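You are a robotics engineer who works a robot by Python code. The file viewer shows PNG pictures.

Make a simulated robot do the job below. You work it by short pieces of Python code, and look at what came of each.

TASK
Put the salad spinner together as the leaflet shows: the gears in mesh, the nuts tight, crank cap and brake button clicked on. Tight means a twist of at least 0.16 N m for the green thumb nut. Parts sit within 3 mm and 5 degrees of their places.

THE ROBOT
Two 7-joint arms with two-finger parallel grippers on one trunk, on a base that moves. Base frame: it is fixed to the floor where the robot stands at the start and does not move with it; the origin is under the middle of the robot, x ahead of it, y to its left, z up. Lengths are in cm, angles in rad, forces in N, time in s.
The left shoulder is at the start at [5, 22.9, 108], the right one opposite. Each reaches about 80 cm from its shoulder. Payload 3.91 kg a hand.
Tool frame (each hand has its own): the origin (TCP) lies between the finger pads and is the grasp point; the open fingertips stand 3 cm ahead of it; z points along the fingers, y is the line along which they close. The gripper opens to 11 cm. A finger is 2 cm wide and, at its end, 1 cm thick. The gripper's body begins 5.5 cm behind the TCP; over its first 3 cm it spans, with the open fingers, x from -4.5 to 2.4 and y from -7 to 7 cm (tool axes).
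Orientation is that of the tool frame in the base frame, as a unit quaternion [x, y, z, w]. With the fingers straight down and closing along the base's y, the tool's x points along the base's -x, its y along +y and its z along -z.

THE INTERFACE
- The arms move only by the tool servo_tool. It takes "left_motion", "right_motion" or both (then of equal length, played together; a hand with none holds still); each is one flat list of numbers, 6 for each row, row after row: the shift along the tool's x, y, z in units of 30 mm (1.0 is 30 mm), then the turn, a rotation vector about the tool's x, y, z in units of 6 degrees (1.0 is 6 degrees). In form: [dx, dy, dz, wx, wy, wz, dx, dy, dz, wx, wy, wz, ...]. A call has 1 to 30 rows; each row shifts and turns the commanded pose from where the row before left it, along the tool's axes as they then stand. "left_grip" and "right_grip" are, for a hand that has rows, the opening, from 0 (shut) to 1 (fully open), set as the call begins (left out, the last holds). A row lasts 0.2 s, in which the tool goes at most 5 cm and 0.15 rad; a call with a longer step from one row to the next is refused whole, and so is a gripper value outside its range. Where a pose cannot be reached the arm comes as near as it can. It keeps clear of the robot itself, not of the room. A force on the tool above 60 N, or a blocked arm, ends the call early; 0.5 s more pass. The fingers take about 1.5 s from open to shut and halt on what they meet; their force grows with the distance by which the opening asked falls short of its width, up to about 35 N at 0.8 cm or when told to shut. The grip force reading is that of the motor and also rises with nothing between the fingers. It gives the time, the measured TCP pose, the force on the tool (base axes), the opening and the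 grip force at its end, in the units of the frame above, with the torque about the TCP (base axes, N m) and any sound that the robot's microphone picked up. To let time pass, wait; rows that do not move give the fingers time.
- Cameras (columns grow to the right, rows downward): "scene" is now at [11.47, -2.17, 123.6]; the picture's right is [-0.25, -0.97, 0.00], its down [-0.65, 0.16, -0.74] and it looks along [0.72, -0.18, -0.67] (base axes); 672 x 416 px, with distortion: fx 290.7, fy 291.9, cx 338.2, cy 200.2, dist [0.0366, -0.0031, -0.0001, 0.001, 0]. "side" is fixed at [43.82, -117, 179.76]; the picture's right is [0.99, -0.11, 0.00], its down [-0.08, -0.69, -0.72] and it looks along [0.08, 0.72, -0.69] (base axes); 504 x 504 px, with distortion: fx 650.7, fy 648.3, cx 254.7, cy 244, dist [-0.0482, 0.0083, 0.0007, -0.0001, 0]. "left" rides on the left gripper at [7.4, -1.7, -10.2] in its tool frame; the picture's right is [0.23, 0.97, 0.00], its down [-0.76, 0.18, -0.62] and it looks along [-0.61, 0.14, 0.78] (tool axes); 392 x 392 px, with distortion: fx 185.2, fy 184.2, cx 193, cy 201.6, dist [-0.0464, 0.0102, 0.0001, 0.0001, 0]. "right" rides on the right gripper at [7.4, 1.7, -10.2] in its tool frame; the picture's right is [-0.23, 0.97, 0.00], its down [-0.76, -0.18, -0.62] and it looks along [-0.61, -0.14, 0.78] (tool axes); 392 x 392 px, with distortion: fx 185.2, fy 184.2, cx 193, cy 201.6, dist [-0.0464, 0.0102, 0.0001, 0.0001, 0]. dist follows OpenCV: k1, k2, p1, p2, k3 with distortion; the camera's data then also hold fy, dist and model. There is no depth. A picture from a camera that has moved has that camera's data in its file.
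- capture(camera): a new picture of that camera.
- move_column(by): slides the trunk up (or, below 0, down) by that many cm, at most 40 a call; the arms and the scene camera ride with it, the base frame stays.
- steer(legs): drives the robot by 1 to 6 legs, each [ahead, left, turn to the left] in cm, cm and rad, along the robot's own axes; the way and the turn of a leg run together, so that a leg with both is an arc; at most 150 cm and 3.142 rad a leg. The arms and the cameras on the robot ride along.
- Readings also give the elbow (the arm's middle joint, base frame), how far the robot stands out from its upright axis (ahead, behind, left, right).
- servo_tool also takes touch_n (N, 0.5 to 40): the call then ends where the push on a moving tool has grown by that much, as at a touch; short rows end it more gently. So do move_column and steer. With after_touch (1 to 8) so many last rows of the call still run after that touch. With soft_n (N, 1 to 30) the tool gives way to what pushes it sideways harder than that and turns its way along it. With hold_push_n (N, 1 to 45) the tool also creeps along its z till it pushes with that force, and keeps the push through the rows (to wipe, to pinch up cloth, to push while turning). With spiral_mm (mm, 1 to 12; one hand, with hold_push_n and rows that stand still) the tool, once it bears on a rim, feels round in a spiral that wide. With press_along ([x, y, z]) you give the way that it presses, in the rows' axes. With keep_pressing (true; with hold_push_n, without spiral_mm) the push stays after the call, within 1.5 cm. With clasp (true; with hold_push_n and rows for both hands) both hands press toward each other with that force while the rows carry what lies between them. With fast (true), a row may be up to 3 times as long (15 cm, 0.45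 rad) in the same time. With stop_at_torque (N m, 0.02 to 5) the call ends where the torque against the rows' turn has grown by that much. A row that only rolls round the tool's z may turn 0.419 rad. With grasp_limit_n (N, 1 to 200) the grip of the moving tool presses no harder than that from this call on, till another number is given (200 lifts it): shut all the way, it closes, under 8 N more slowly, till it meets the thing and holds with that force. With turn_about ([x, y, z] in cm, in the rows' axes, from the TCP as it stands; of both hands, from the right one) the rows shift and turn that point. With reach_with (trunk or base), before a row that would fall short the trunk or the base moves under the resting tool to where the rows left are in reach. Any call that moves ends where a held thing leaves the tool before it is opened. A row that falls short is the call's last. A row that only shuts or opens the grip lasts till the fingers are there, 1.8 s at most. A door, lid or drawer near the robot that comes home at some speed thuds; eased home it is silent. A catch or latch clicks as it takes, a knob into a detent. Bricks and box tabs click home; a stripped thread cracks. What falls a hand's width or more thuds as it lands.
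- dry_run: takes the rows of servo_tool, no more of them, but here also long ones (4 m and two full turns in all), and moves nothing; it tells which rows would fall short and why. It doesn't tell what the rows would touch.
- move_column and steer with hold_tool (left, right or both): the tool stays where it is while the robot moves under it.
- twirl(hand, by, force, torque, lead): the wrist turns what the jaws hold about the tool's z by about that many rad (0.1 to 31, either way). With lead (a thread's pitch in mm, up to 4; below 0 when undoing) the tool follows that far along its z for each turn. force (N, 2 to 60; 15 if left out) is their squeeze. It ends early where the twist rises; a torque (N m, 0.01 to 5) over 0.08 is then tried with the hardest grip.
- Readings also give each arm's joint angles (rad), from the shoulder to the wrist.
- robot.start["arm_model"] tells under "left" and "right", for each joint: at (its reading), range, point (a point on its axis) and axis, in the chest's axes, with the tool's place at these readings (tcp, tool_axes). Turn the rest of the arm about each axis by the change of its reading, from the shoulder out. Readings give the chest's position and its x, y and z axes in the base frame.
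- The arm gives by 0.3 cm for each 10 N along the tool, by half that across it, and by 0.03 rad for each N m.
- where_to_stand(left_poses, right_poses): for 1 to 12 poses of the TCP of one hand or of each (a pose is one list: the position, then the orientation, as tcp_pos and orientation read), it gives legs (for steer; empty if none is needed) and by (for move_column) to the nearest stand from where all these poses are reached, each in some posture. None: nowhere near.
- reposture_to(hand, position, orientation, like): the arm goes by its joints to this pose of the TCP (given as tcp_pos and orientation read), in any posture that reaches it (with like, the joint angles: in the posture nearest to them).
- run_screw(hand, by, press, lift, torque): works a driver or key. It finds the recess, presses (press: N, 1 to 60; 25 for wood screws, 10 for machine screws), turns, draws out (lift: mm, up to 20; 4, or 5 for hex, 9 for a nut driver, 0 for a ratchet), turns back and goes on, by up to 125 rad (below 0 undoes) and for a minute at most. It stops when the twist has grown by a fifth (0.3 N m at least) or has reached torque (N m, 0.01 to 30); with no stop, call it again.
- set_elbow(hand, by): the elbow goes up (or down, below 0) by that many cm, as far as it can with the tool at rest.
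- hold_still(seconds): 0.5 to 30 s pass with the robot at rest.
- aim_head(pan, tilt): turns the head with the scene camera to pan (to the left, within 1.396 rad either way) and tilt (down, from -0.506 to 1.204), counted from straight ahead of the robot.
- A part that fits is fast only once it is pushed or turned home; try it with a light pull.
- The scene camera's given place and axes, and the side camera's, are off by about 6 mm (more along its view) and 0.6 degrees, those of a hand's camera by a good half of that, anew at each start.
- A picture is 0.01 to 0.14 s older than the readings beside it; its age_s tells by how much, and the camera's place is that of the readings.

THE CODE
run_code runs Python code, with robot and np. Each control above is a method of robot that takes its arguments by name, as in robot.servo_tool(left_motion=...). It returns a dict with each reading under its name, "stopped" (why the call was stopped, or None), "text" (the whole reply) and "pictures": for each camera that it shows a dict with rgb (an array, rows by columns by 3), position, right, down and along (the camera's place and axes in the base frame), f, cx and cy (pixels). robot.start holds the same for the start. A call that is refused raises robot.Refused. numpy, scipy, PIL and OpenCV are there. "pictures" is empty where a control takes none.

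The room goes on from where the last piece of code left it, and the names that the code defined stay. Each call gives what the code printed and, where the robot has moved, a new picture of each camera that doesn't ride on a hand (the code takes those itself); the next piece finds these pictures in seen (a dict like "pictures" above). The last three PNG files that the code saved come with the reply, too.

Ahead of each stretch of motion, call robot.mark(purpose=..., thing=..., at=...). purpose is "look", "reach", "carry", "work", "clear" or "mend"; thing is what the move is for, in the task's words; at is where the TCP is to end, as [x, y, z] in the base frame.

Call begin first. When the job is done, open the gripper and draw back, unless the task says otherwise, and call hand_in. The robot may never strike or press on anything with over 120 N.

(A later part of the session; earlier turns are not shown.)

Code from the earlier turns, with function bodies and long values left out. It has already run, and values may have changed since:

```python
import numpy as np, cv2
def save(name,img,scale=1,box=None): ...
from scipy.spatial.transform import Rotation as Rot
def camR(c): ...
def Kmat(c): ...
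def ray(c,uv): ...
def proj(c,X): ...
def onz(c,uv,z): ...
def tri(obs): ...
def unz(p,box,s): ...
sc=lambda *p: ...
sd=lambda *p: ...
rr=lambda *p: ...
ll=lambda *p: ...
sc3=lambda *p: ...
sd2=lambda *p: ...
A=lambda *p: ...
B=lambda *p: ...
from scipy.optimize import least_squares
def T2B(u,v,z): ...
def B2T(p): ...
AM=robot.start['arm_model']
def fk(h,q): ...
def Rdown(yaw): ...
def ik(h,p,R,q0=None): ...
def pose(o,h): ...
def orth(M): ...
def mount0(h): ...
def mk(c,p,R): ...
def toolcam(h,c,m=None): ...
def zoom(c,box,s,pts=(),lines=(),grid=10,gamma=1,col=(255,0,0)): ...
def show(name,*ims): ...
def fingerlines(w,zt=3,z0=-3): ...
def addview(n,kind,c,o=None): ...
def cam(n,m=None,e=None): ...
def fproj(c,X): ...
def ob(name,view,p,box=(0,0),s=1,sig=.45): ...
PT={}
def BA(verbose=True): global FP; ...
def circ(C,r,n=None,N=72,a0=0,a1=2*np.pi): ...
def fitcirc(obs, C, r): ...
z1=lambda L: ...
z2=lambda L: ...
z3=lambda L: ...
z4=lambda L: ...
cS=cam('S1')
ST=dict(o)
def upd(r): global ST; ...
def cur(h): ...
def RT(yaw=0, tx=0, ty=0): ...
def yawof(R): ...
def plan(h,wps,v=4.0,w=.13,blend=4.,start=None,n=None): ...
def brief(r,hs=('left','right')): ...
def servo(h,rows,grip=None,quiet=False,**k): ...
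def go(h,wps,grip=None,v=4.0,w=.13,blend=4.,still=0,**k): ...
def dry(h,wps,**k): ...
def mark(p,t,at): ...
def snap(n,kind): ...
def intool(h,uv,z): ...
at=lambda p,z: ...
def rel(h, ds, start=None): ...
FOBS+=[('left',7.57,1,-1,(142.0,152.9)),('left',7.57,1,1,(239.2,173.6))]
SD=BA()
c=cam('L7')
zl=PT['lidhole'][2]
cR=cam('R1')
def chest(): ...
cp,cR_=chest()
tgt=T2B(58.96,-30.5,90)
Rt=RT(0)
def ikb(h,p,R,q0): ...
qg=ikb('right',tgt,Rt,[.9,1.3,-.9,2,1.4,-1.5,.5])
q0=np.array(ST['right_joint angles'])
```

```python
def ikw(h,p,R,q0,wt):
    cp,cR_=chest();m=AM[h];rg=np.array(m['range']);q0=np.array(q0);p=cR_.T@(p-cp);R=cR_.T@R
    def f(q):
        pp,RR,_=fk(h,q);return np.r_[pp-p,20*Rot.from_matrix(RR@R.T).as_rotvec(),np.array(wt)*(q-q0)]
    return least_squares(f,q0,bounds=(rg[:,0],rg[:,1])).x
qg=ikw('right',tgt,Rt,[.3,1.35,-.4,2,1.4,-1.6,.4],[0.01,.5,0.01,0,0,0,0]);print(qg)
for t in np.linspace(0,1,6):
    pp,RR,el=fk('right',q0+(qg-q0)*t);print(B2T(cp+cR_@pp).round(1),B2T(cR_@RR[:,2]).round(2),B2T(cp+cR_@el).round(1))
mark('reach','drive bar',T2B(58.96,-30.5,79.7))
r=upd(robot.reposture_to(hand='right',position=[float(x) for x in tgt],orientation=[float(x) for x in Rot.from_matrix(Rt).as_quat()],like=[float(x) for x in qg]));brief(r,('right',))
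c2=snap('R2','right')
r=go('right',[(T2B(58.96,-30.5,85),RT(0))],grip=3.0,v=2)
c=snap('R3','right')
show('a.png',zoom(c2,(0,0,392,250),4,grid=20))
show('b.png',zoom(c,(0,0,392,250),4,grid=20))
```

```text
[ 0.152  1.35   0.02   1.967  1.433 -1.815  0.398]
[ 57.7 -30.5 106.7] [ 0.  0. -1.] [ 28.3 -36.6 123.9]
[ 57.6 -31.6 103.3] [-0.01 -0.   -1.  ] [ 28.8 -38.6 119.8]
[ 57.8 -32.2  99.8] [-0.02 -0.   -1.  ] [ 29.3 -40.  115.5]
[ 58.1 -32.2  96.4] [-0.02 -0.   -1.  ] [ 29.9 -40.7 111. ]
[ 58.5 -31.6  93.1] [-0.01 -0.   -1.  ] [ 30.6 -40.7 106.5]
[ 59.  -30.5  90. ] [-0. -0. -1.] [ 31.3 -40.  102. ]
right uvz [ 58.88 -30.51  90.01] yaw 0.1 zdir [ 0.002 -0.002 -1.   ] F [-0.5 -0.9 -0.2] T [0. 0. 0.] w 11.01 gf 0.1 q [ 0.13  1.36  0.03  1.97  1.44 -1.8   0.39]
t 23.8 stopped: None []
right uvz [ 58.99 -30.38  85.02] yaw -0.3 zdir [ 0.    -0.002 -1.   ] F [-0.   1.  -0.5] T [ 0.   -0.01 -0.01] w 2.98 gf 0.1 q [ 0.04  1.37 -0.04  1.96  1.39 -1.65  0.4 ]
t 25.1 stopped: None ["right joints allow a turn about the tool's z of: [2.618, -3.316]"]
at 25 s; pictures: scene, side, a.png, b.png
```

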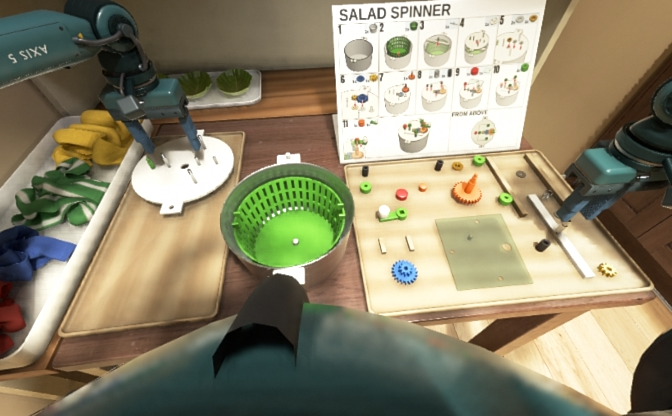

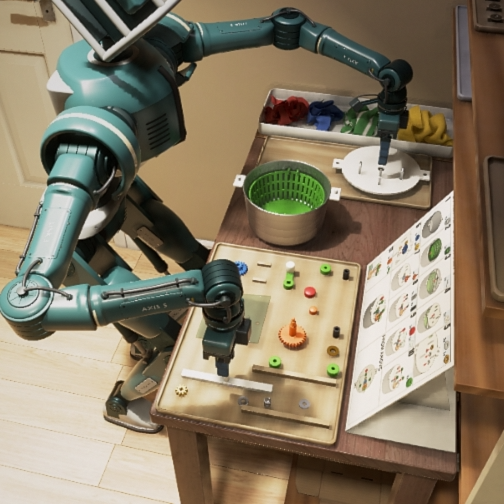

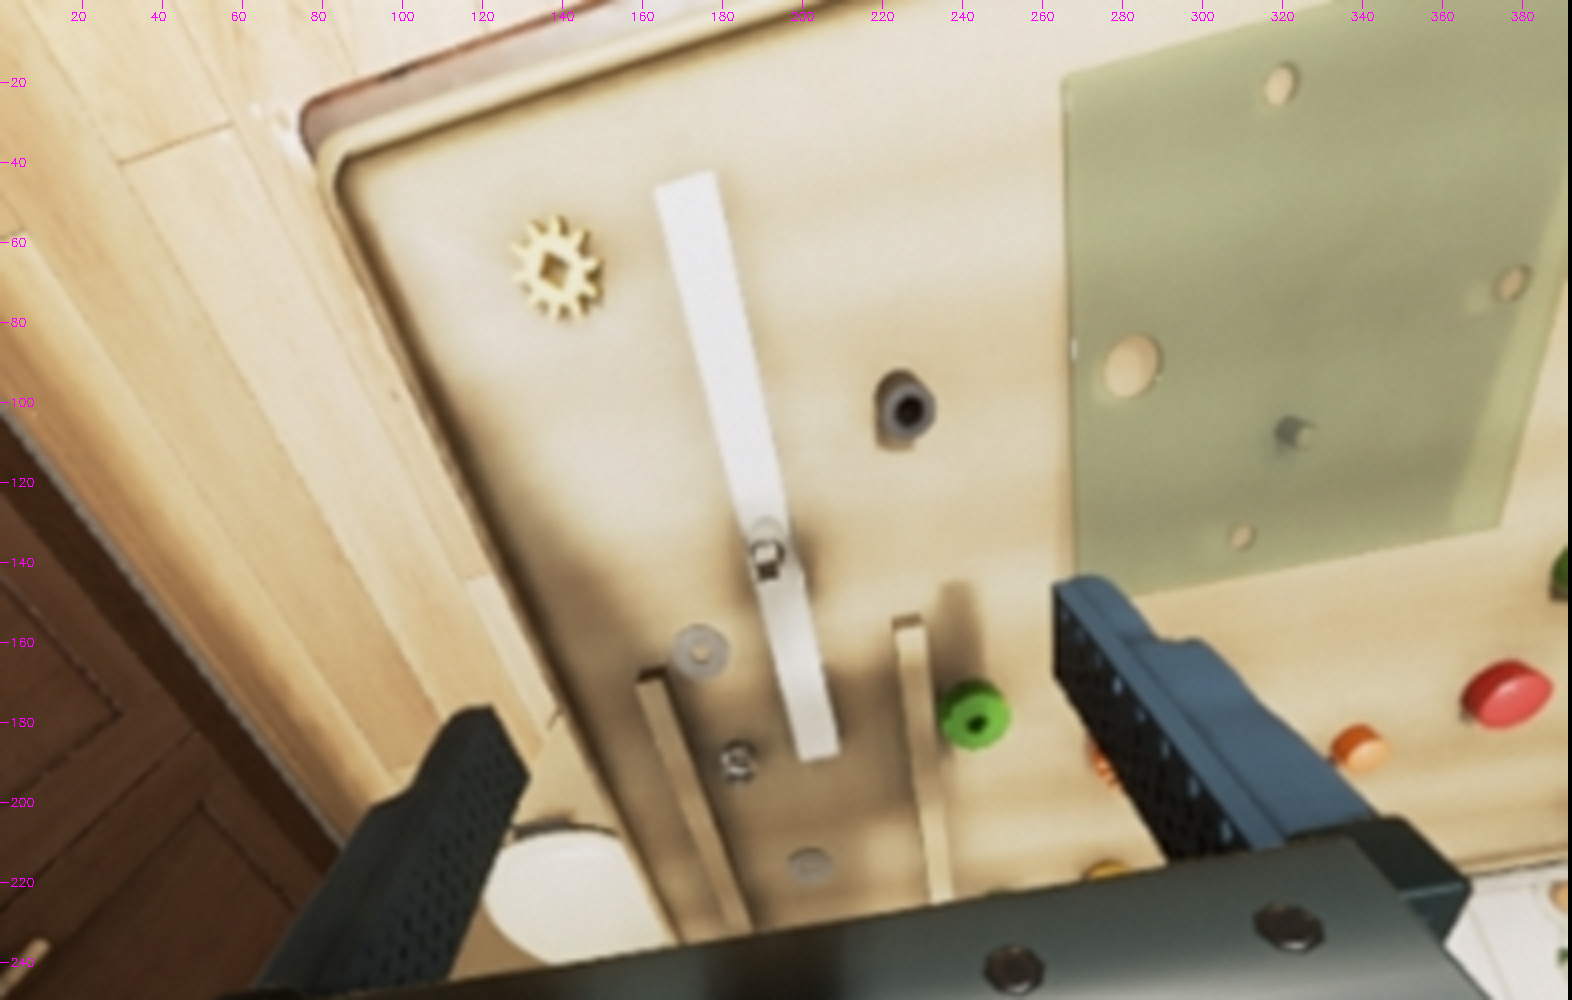

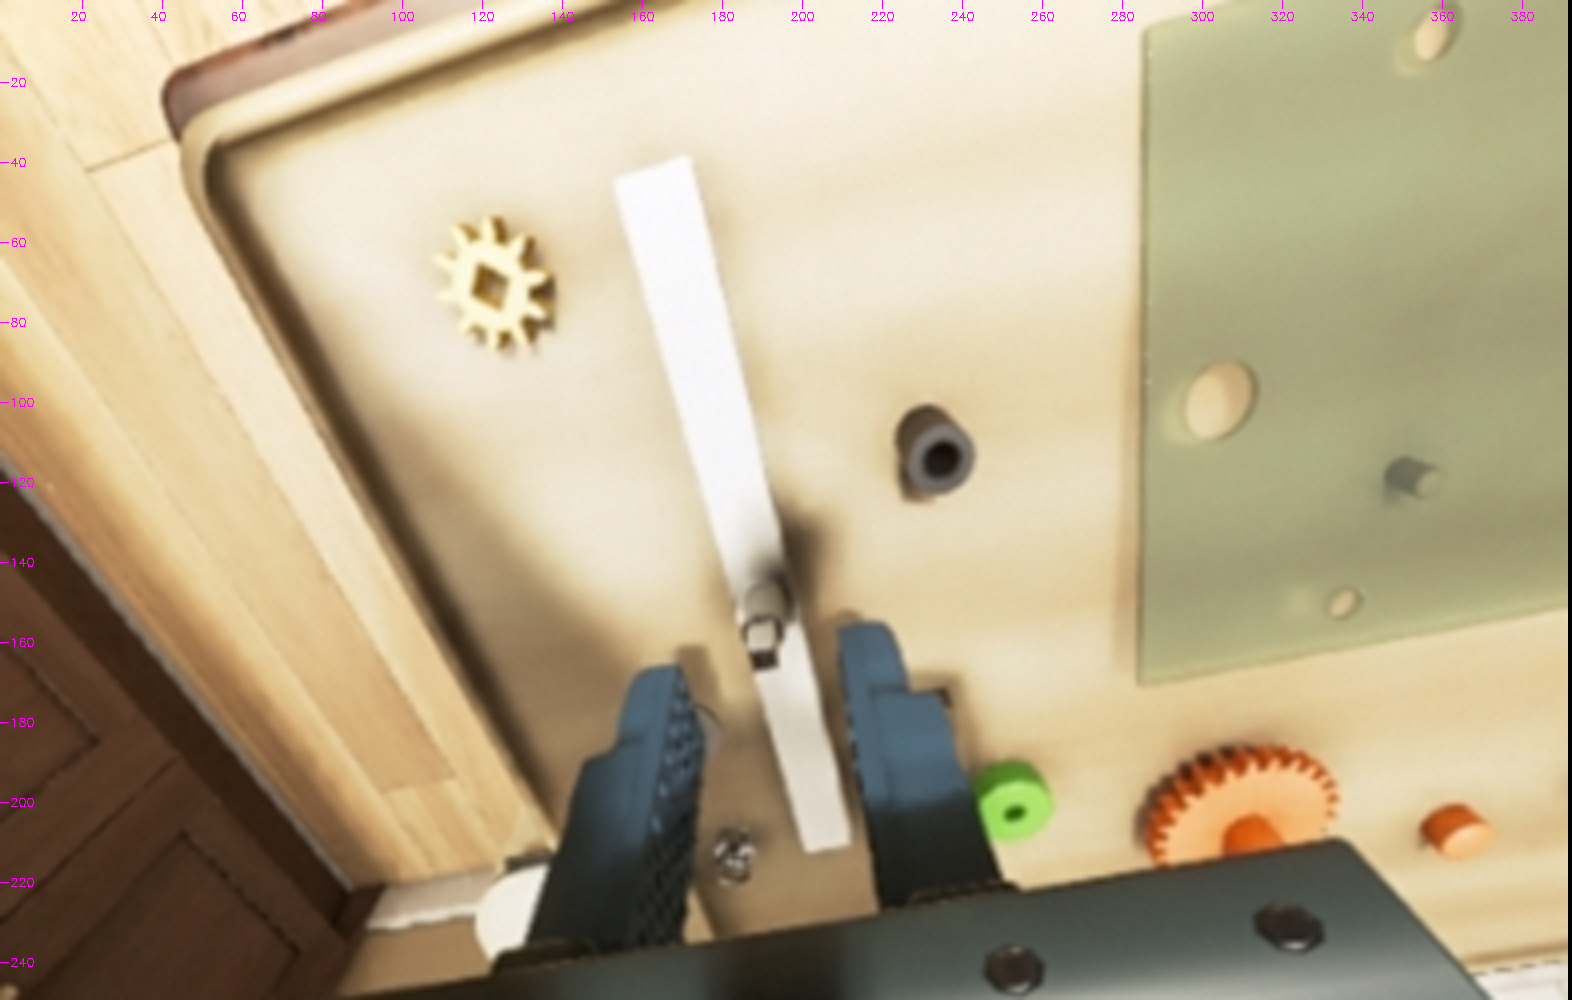

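```python
o2=lambda k,p,s=.35:ob(k,'R2',p,(0,0),4,s); o3=lambda k,p,s=.35:ob(k,'R3',p,(0,0),4,s)
for k,p_ in dict(yellow=(554,268),sp3=(909,409),plN=(1280,84),plL=(1511,283),plbig=(1132,366),plF=(1241,537),nutC=(976,723),w2=(701,653),w1=(810,867),barN1=(654,189),barN2=(714,171),barF1=(799,761),barF2=(839,755),bartip=(767,573),plC1=(1064,77),plC3=(1500,525)).items(): o2(k,p_)
for k,p_ in dict(yellow=(489,286),sp3=(941,457),plN=(1434,36),plbig=(1220,400),plF=(1344,603),nutC=(1015,812),barN1=(614,181),barN2=(691,155),barF1=(803,853),barF2=(851,846),bartip=(763,660),plC1=(1144,32),plC2=(1140,686)).items(): o3(k,p_)
for k,p_ in dict(bartip=(1148,401),plC1=(970,714),plC2=(806,366),plC3=(474,393),plC4=(589,751),barN1=(1277,675),barN2=(1229,683)).items(): ob(k,'S1',p_,(340,140),5,.5)
for k,p_ in dict(plC1=(772,101),plC2=(802,414),plC3=(1058,359),plC4=(1080,24)).items(): ob(k,'R1',p_,(40,20),4,.5)
ob('bartip','D0',(405,695),(145,230),5,.6)
FOBS+=[('right',2.98,1,-1,unz((681,664),(0,0),4)),('right',2.98,1,1,unz((838,628),(0,0),4))]
SD=BA()
for k in ('w1','w2','plN','plF','plL','plbig','plC1','plC2','plC3','plC4','nutC','sp3','yellow','barN1','barN2','barF1','barF2','bartip'): print(k,B2T(PT[k]).round(2),SD[k].round(2))
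show('a.png',zoom(cam('R3'),(170,135,215,180),14,grid=5),zoom(cam('R3'),(102,48,144,94),14,grid=5,gamma=2))
```

```text
D0 rms 0.34 [ 0.    -0.017 -0.013 -0.    -0.    -0.   ] [('bowlpinN', [1.4, 0.8])]
L0 rms 0.43 [-0.015  0.001  0.011 -0.     0.001 -0.   ] []
L1 rms 0.26 [ 0.011  0.003  0.013 -0.001 -0.001  0.   ] []
L2 rms 0.18 [ 0.007  0.03   0.009  0.    -0.     0.   ] []
L3 rms 0.07 [-0.008 -0.     0.    -0.     0.     0.   ] []
L5 rms 0.20 [-0.012 -0.037 -0.029 -0.001  0.001 -0.001] []
L7 rms 0.12 [ 0.002 -0.018  0.    -0.    -0.     0.   ] []
R0 rms 0.41 [-0.002  0.005  0.008  0.    -0.    -0.   ] [('blue', [0.0, 1.6])]
R1 rms 0.21 [ 0.001 -0.006 -0.007 -0.     0.     0.   ] []
R2 rms 0.17 [ 0.049  0.017  0.014  0.    -0.001 -0.   ] []
R3 rms 0.16 [-0.032  0.009 -0.016 -0.     0.001  0.   ] []
S0 rms 0.29 [-0.01  -0.017 -0.019 -0.    -0.    -0.   ] []
S1 rms 0.25 [ 0.012 -0.01  -0.002  0.     0.001  0.   ] []
S2 rms 0.01 [-0.     0.005  0.001  0.    -0.     0.   ] []
left [-0.014  0.065  0.228 -0.012 -0.    -0.002] +- [0.037 0.026 0.072 0.001 0.002 0.001]
right [-0.13  -0.056  0.147 -0.008 -0.007 -0.002] +- [0.038 0.031 0.074 0.002 0.002 0.001]
scene [ 0.461  0.221  0.417 -0.006 -0.001 -0.   ] +- [0.145 0.161 0.108 0.003 0.002 0.002]
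side [ 0.05   0.523 -0.083 -0.001  0.001  0.001] +- [0.369 0.35  0.273 0.003 0.003 0.003]
FP [0.098 0.95  2.976] [0.016 0.009 0.057]
w1 [ 73.89 -32.05  76.62] [0.08 0.07 0.12]
w2 [ 62.83 -33.79  76.64] [0.06 0.06 0.12]
plN [ 51.61 -16.63  76.99] [0.04 0.05 0.1 ]
plF [ 61.9  -16.67  78.31] [0.05 0.04 0.09]
plL [ 56.79 -10.36  77.64] [0.05 0.05 0.1 ]
plbig [ 56.73 -19.91  77.59] [0.05 0.04 0.1 ]
plC1 [ 50.43 -21.51  76.73] [0.04 0.05 0.13]
plC2 [ 63.03 -21.55  78.51] [0.08 0.04 0.12]
plC3 [63.08 -9.13 78.56] [0.08 0.06 0.12]
plC4 [50.46 -9.06 76.76] [0.07 0.07 0.15]
nutC [ 66.97 -24.79  78.03] [0.07 0.04 0.11]
sp3 [ 56.27 -26.07  78.73] [0.05 0.04 0.11]
yellow [ 51.28 -34.22  77.4 ] [0.04 0.05 0.12]
barN1 [ 50.35 -31.25  77.4 ] [0.05 0.04 0.16]
barN2 [ 50.32 -29.78  77.23] [0.04 0.04 0.15]
barF1 [ 67.43 -31.3   77.67] [0.34 0.18 0.47]
barF2 [ 67.56 -29.79  77.6 ] [0.35 0.15 0.47]
bartip [ 58.97 -30.52  80.71] [0.05 0.05 0.12]
at 25 s; pictures: a.png
```

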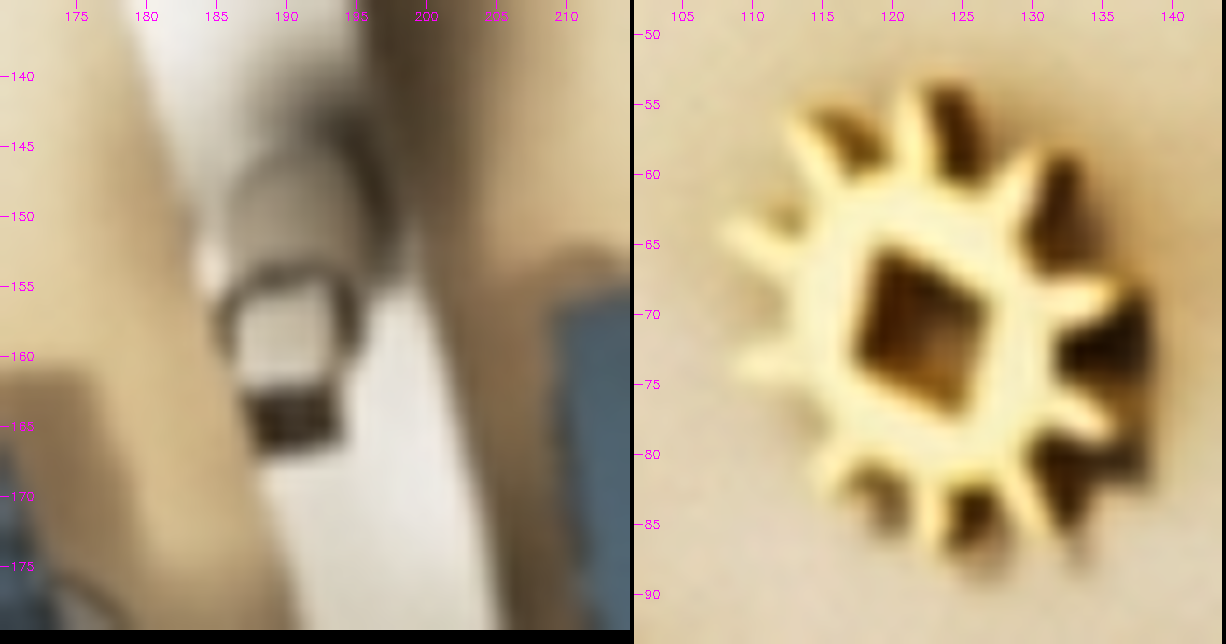

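```python
rows=plan('right',[(T2B(58.97,-30.52,80.0),RT(0))],v=1.5)
r=servo('right',rows)
r=servo('right',rel('right',[(0,0,-.08)]*12),touch_n=3)
c=snap('R4','right')
show('a.png',zoom(c,(120,100,280,240),6,grid=10))
```

```text
right uvz [ 59.11 -30.54  80.01] yaw 0.0 zdir [-0.     0.002 -1.   ] F [0.4 0.3 0.2] T [ 0.01 -0.01  0.03] w 2.98 gf 0.2 q [ 0.    1.3  -0.11  1.91  1.29 -1.56  0.36]
t 26.6 stopped: None ["right joints allow a turn about the tool's z of: [2.793, -3.316]"]
right uvz [ 58.96 -30.5   79.6 ] yaw 0.0 zdir [-0.     0.002 -1.   ] F [-0.8  0.2 -0.3] T [-0.02 -0.01  0.  ] w 2.98 gf 0.0 q [-0.01  1.3  -0.11  1.91  1.28 -1.56  0.36]
t 28.6 stopped: stopped in row 8 (right hand): the force on the tool changed by as much as was asked; the commanded pose now lies on the row's line, as far along as the tool got ["right joints allow a turn about the tool's z of: [2.793, -3.316]", "stopped in row 8 (right hand): the force on the tool changed by as much as was asked; the commanded pose now lies on the row's line, as far along as the tool got"]
at 29 s; pictures: scene, side, a.png
```

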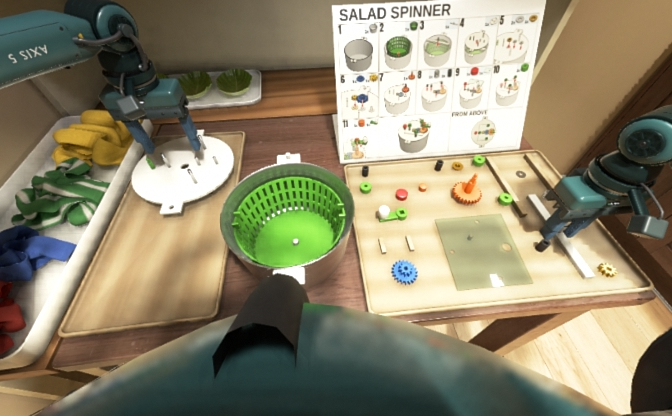

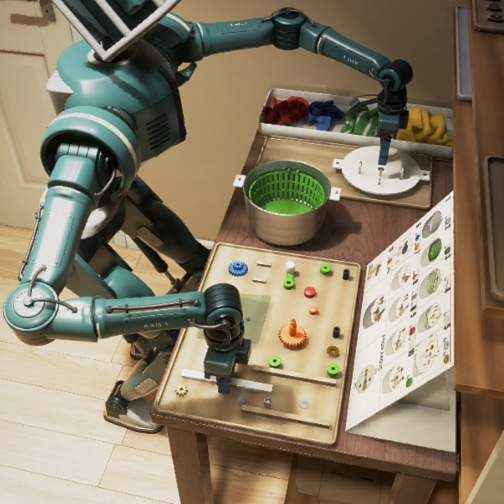

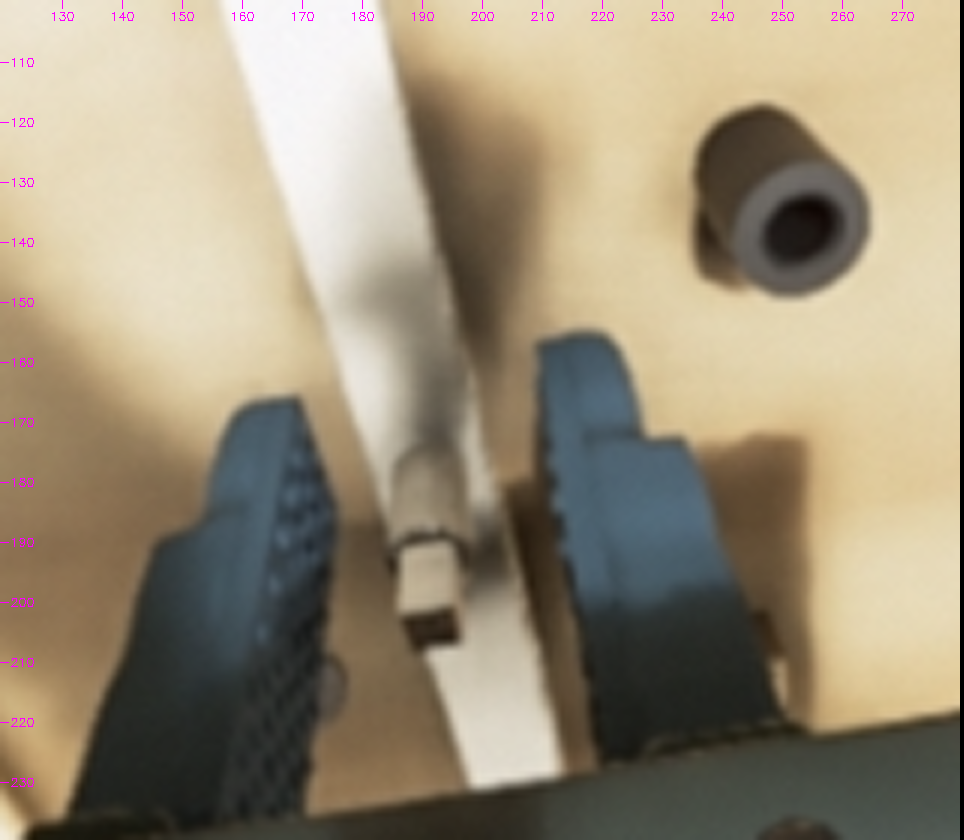

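```python
ob('sp3','R4',(802,228),(120,100),6,.35);ob('bartip','R4',(432,627),(120,100),6,.35)
r=servo('right',np.zeros((1,6)),grip=0)
c=snap('R5','right')
S4=cam('S4')
tb=[B2T(onz(S4,p_,86.05)) for p_ in ((236.3,213),(234.8,223.8),(340,204.7),(341.2,215.2))]
print(np.array(tb));a=(tb[0]+tb[1])/2;b=(tb[2]+tb[3])/2;print((a+b)/2,np.degrees(np.arctan2((a-b)[1],(a-b)[0])))
wp=[(T2B(59,-30.5,92),RT(0)),(T2B(61,-5,96),RT(50)),(T2B(61.8,16.3,96),RT(90)),(T2B(61.8,16.3,92.5),RT(90))]
dry('right',wp,v=4,blend=6)
show('a.png',zoom(c,(120,100,280,240),6,grid=10))
```

```text
right uvz [ 58.96 -30.5   79.62] yaw 0.0 zdir [-0.     0.002 -1.   ] F [-0.5  0.3 -0.5] T [-0.01  0.02 -0.02] w 1.44 gf 35.0 q [-0.01  1.3  -0.11  1.91  1.28 -1.56  0.36]
t 29.3 stopped: None ["right joints allow a turn about the tool's z of: [2.793, -3.316]"]
[[62.814 24.465 86.05 ]
 [60.784 24.472 86.05 ]
 [62.597  8.323 86.05 ]
 [60.53   8.382 86.05 ]]
[61.681 16.411 86.05 ] 89.1634432576023
every row is in reach
at 29 s; pictures: scene, side, a.png
```

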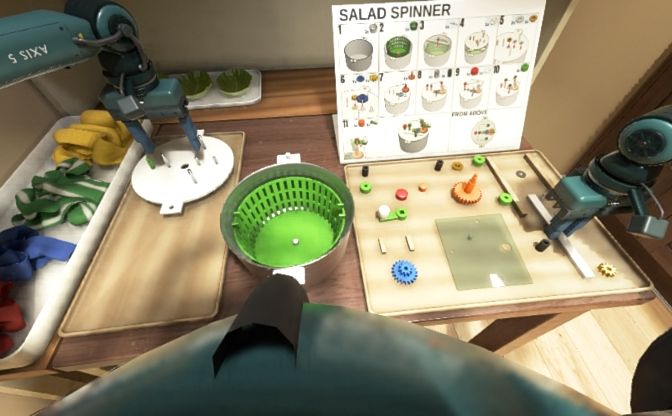

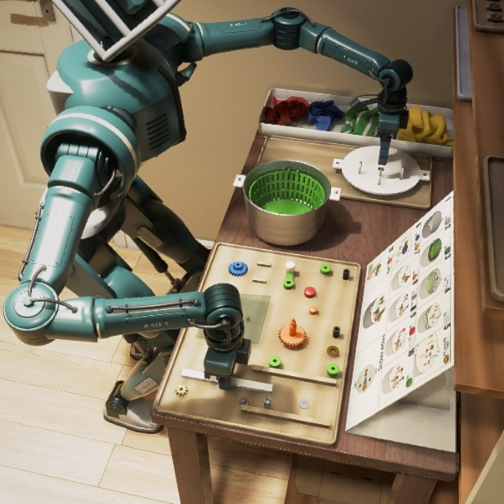

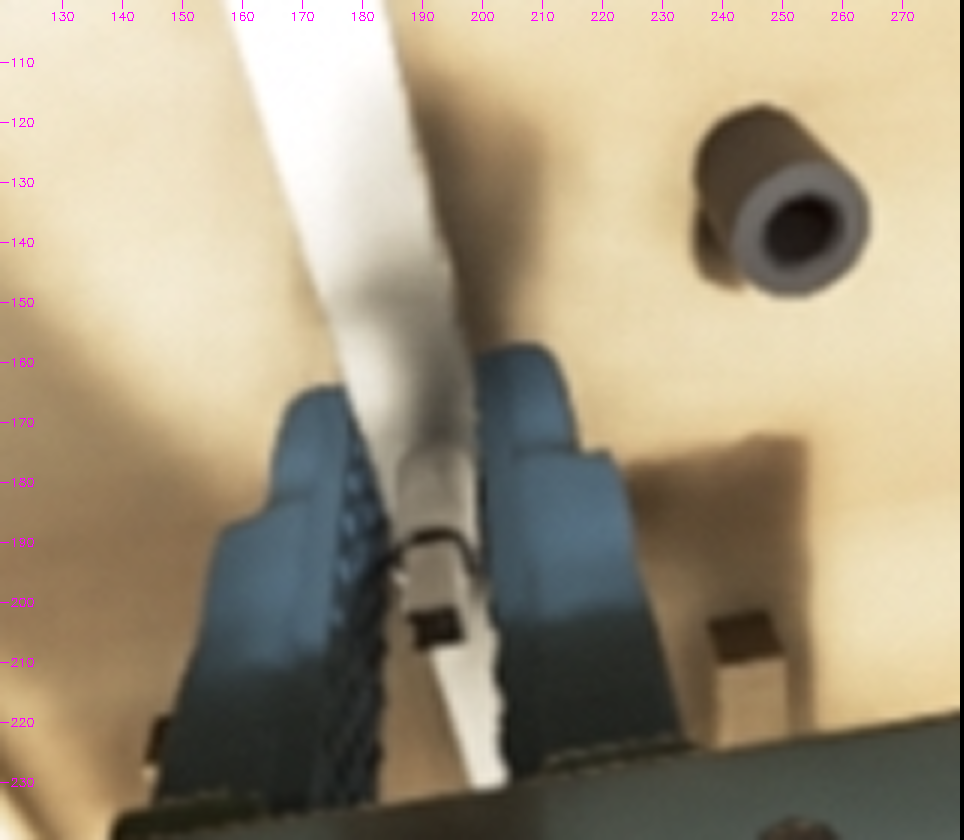

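```python
mark('carry','drive bar',T2B(61.75,16.35,88.2))
wp=[(T2B(59,-30.5,92),RT(0)),(T2B(61,-5,96),RT(50)),(T2B(61.75,16.35,96),RT(89.3)),(T2B(61.75,16.35,91.5),RT(89.3))]
r=go('right',wp,v=4,blend=6)
c=snap('R6','right');S5=snap('S5','scene')
show('a.png',zoom(c,(0,0,392,250),4,grid=20))
show('b.png',zoom(S5,(210,140,370,290),7,grid=10))
```

```text
right uvz [61.76 16.3  91.49] yaw 89.2 zdir [-0.004 -0.002 -1.   ] F [ 0.9 -0.3  0.1] T [-0.02  0.    0.  ] w 1.44 gf 34.8 q [ 1.57  0.19 -1.48  1.74  1.59 -1.66 -0.01]
t 33.3 stopped: None ["right joints allow a turn about the tool's z of: [2.967, -2.967]"]
at 33 s; pictures: scene, side, a.png, b.png
```

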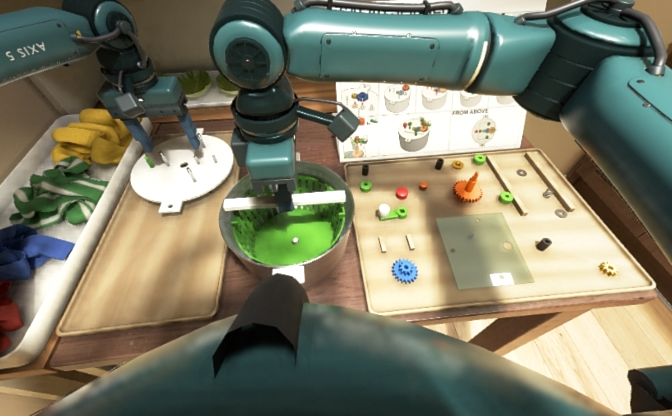

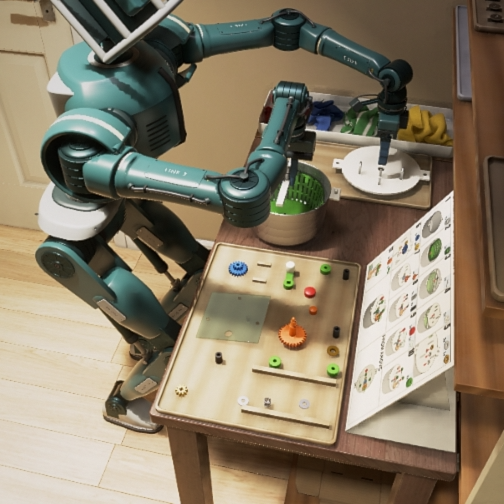

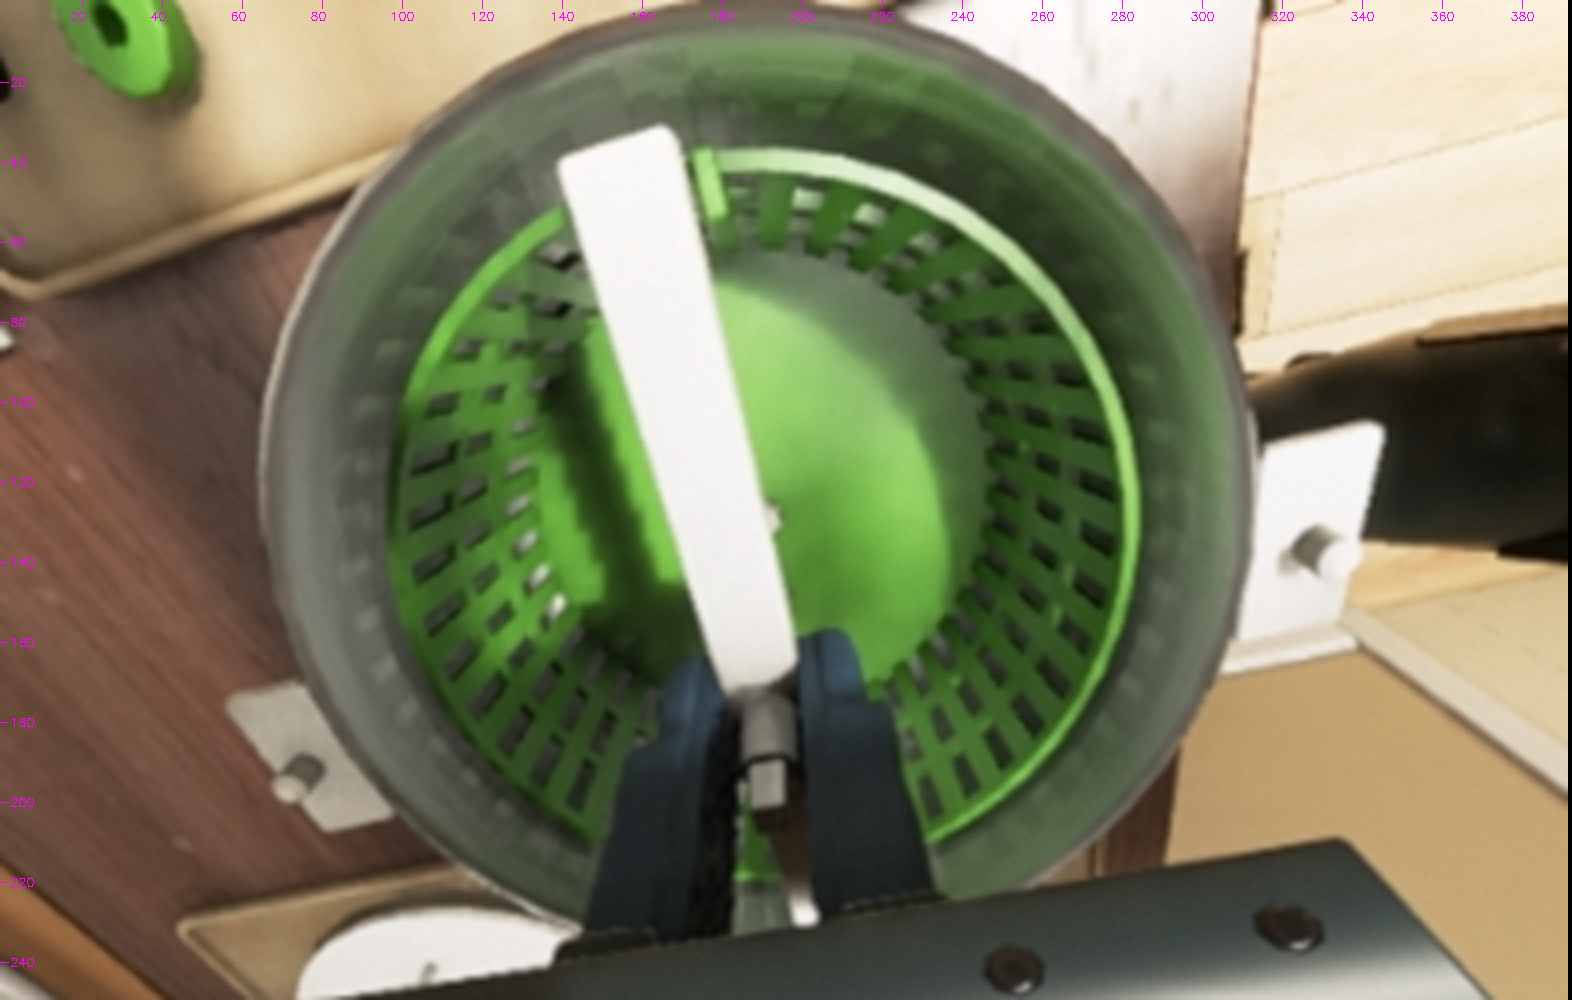

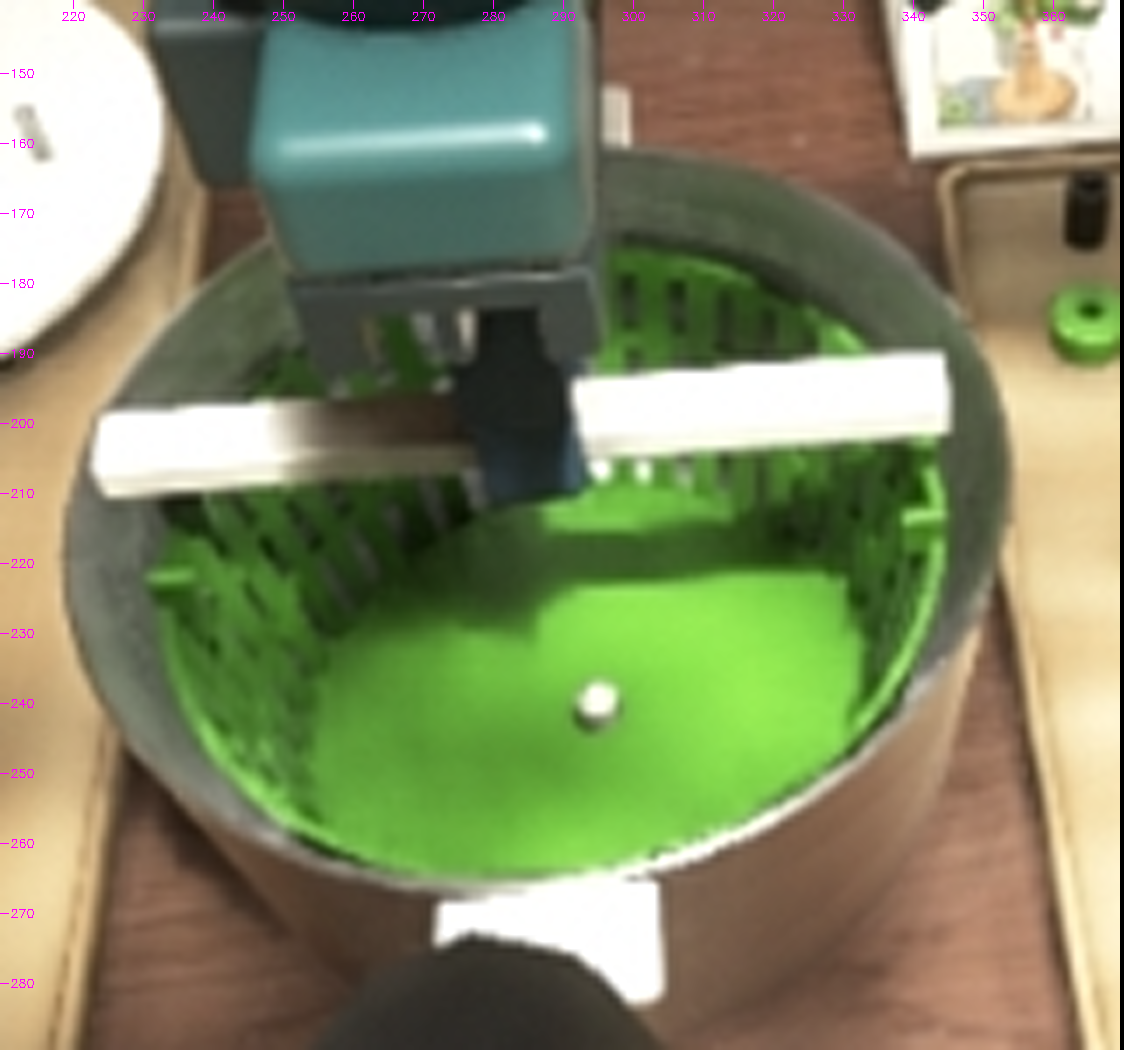

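```python
from scipy.ndimage import map_coordinates, gaussian_filter
def edges(c,L,d=3.,fn=None,pol=0,minstr=3,inside=None):
    # L: pixel polyline; returns sub-pixel edge points along its normals (normal points away from its centroid)
    img=c['rgb'].astype(float);t=np.gradient(L,axis=0);t/=np.linalg.norm(t,axis=1)[:,None];n=np.c_[t[:,1],-t[:,0]]
    ctr=L.mean(0) if inside is None else inside
    if ((L-ctr)*n).sum()<0: n=-n
    s=np.arange(-d-.5,d+.51,.1);Q=L[:,None]+n[:,None]*s[None,:,None]
    chans=[img[...,i] for i in range(3)] if fn is None else [fn(img)]
    G=np.array([np.gradient(map_coordinates(gaussian_filter(ch,.6),[Q[...,1],Q[...,0]],order=3,mode='nearest'),.1,axis=1) for ch in chans])
    g=np.sqrt((G**2).sum(0)) if pol==0 else pol*G.sum(0)
    i=g.argmax(1);ok=(i>3)&(i<len(s)-4)&(g.max(1)>minstr)
    return Q[np.arange(len(L)),i][ok]
def cdist(c,C,r,px,n=None):
    L=fproj(c,circ(C,r,n,N=360));i=np.argmin(((px[:,None]-L[None,:-1])**2).sum(2),1);t=L[i+1]-L[i];t/=np.linalg.norm(t,axis=1)[:,None]
    d=px-L[i];return d[:,0]*t[:,1]-d[:,1]*t[:,0]
def fitc(c,px,C,r,free='xyr'):
    idx=[i for i,k in enumerate('xyzr') if k in free];x0=np.r_[C,r].astype(float)
    def f(x):
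        y=x0.copy();y[idx]=x;return cdist(c,y[:3],y[3],px)
    s=least_squares(f,x0[idx],loss='soft_l1',f_scale=.3);y=x0.copy();y[idx]=s.x;return y[:3],y[3],np.median(np.abs(s.fun))
c=cam('R6')
C=T2B(61.72,16.35,85.15)
L=np.vstack([edges(c,fproj(c,circ(C,8.5,N=40,a0=np.radians(a),a1=np.radians(b))),3,fn=lambda im:im[...,1],pol=-1,inside=fproj(c,C)) for a,b in((130,260),(-78,55))])
for fr in('xyr','xyz','xyzr'):
    Cb,rb,e=fitc(c,L,C,8.5,fr);print(B2T(Cb),rb,e)
Cb,rb,e=fitc(c,L,C,8.5,'xyz')
show('a.png',zoom(c,(80,20,300,230),5,pts=L,grid=20))
show('b.png',zoom(c,(130,25,195,65),12,grid=5),zoom(c,(318,124,348,152),14,grid=5,gamma=2))
show('c.png',zoom(c,(62,182,90,206),16,grid=5,gamma=1.5),zoom(c,(176,168,210,234),12,grid=5,gamma=.8))
```

```text
[61.721 16.266 85.15 ] 8.499338134668564 0.27306786719404474
[61.721 16.266 85.149] 8.5 0.2730678612639831
[61.696 16.158 85.395] 8.372304271207291 0.2730670722406243
at 33 s; pictures: a.png, b.png, c.png
```

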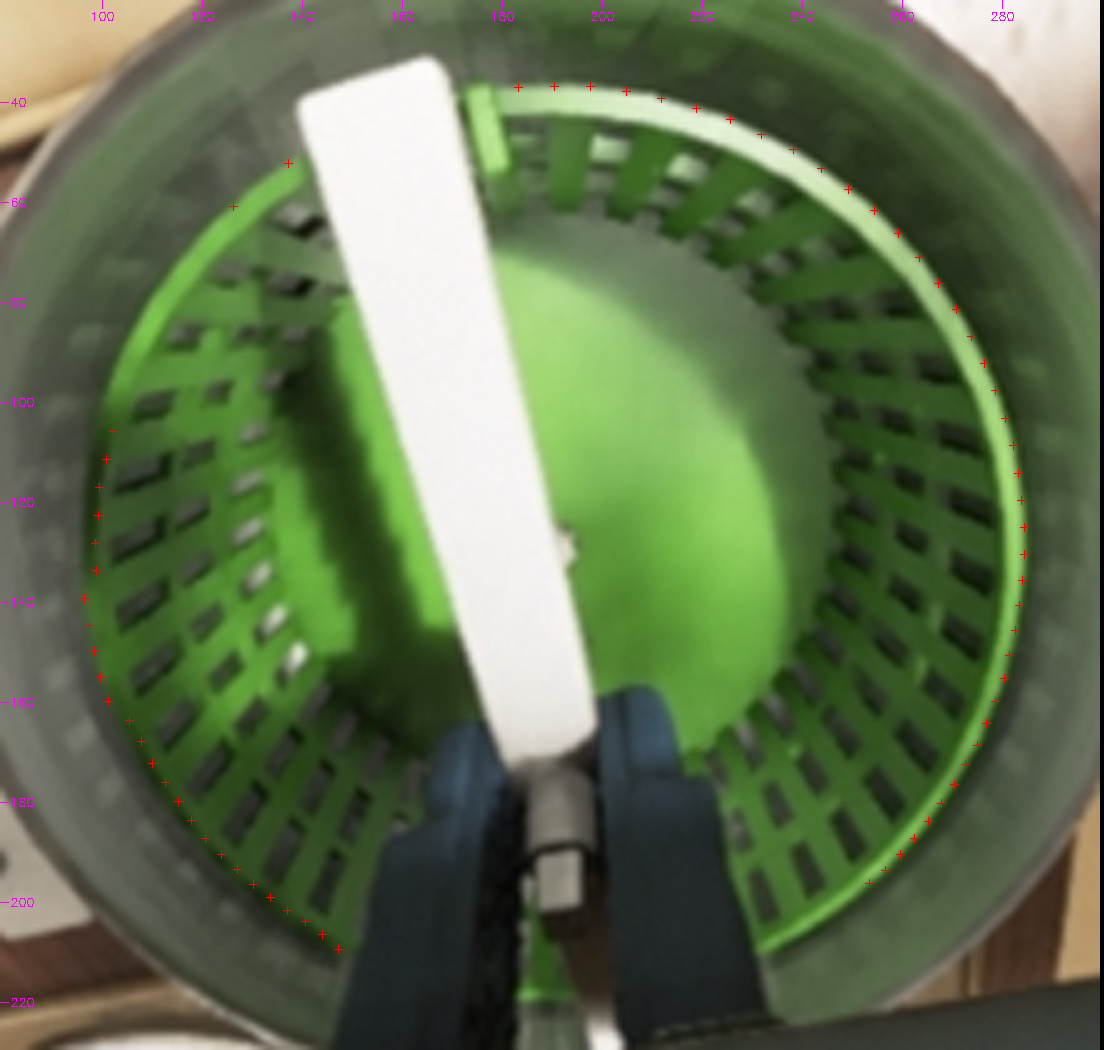

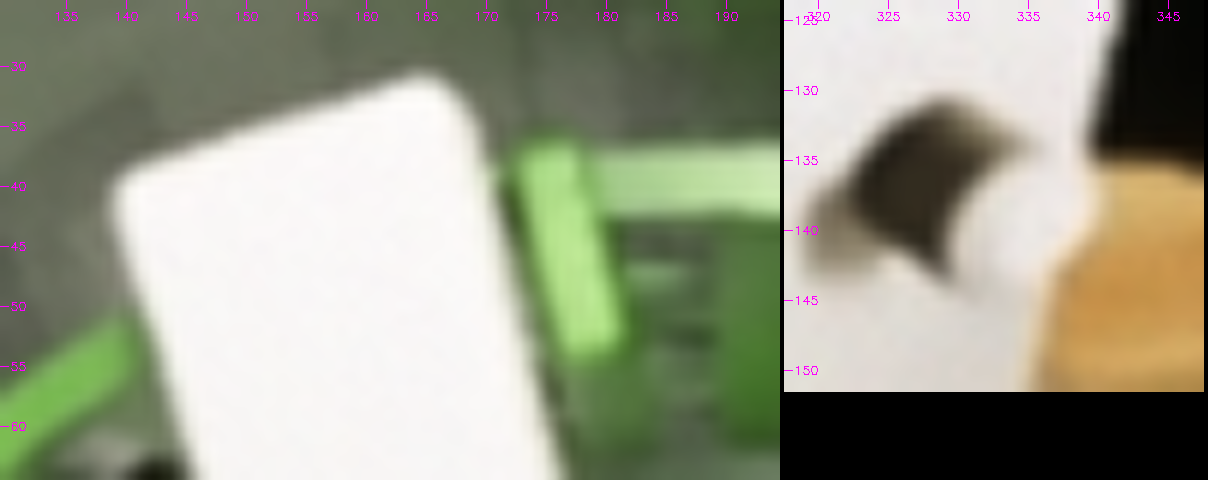

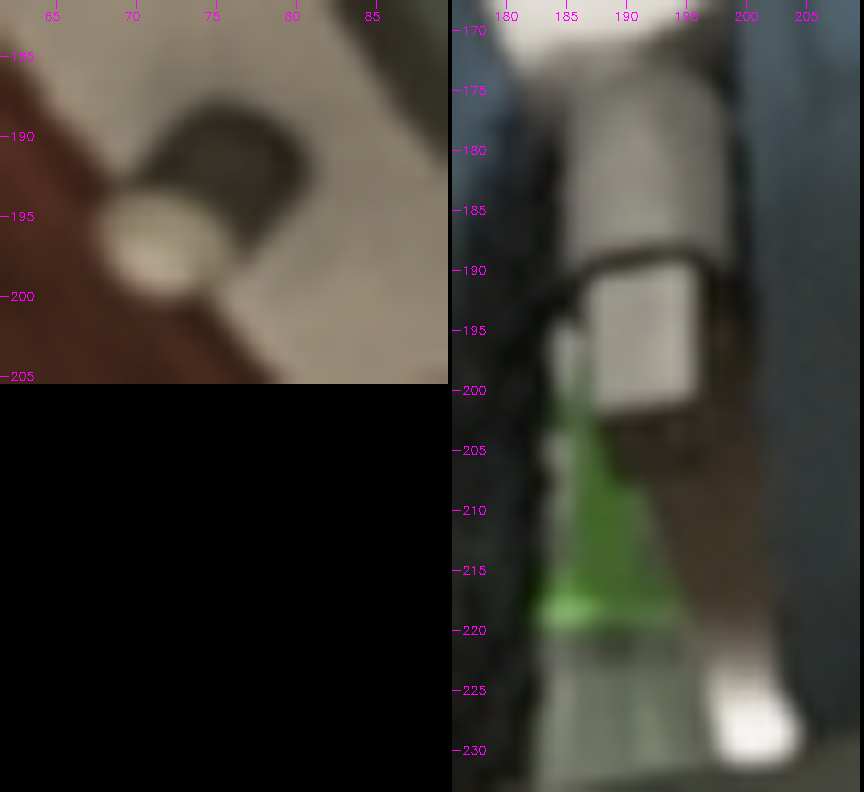

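```python
c=cam('R6');p,R=cur('right')
print('tab near',B2T(onz(c,(175.3,36.4),86.05)),B2T(onz(c,(179,53.8),86.05)))
print('tab far',B2T(onz(c,(185,218.3),86.05)))
print('bar end',B2T(onz(c,(138.5,39.3),p[2]-2.3)),B2T(onz(c,(166,30),p[2]-2.3)), 'far end',B2T(onz(c,(201,231.2),p[2]-2.3)))
print('spindle tool',intool('right',(192,204.3),79.6-80.71))
for z in (87.4,87.5,87.6):
  a=onz(c,(327.7,136.2),z);b=onz(c,(75.9,192.1),z);print(z,'pins base',B2T(a),B2T(b),B2T((a+b)/2),np.linalg.norm(a-b))
for z in (88.1,88.3,88.5):
  a=onz(c,(334.4,139.7),z);b=onz(c,(71.9,196.6),z);print(z,'pins top',B2T(a),B2T(b),B2T((a+b)/2),np.linalg.norm(a-b))
```

```text
tab near [60.689  7.786 86.05 ] [60.713  8.708 86.05 ]
tab far [64.325 23.425 86.05 ]
bar end [62.415  7.695 89.19 ] [60.938  7.696 89.19 ] far end [62.404 22.625 89.19 ]
spindle tool [ 0.007 -0.012 -1.11 ]
87.4 pins base [50.73 16.36 87.4 ] [73.074 16.279 87.4  ] [61.902 16.32  87.4  ] 22.34442281865243
87.5 pins base [50.796 16.309 87.5  ] [72.982 16.229 87.5  ] [61.889 16.269 87.5  ] 22.18667303541577
87.6 pins base [50.861 16.258 87.6  ] [72.89  16.178 87.6  ] [61.876 16.218 87.6  ] 22.028923252179094
88.1 pins top [50.621 16.409 88.1  ] [73.114 16.276 88.1  ] [61.867 16.342 88.1  ] 22.493511472798616
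88.3 pins top [50.761 16.3   88.3  ] [72.92  16.169 88.3  ] [61.84  16.234 88.3  ] 22.159394953514454
88.5 pins top [50.901 16.191 88.5  ] [72.726 16.062 88.5  ] [61.814 16.126 88.5  ] 21.825278434230302
at 33 s; pictures: none, as the robot has not moved
```

```python
rows=np.vstack([plan('right',[(T2B(61.86,16.27,89.5),RT(89.35))],v=.8),np.tile([0,0,.2/3,0,0,0],(5,1)),np.tile([0,0,.1/3,0,0,0],(7,1))])
r=servo('right',rows,touch_n=2.5)
c=snap('R7','right');S6=snap('S6','scene')
show('a.png',zoom(c,(30,0,380,240),4,grid=20))
show('b.png',zoom(S6,(210,170,370,260),8,grid=10))
```

```text
right uvz [61.87 16.2  88.22] yaw 89.5 zdir [-0.002  0.001 -1.   ] F [ 0.1 -0.2  1.7] T [-0.05  0.   -0.02] w 1.44 gf 35.3 q [ 1.51  0.2  -1.53  1.74  1.52 -1.61 -0.02]
t 36.9 stopped: stopped in row 15 (right hand): the force on the tool changed by as much as was asked; the commanded pose now lies on the row's line, as far along as the tool got ["right joints allow a turn about the tool's z of: [2.967, -2.967]", "stopped in row 15 (right hand): the force on the tool changed by as much as was asked; the commanded pose now lies on the row's line, as far along as the tool got"]
at 37 s; pictures: scene, side, a.png, b.png
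```

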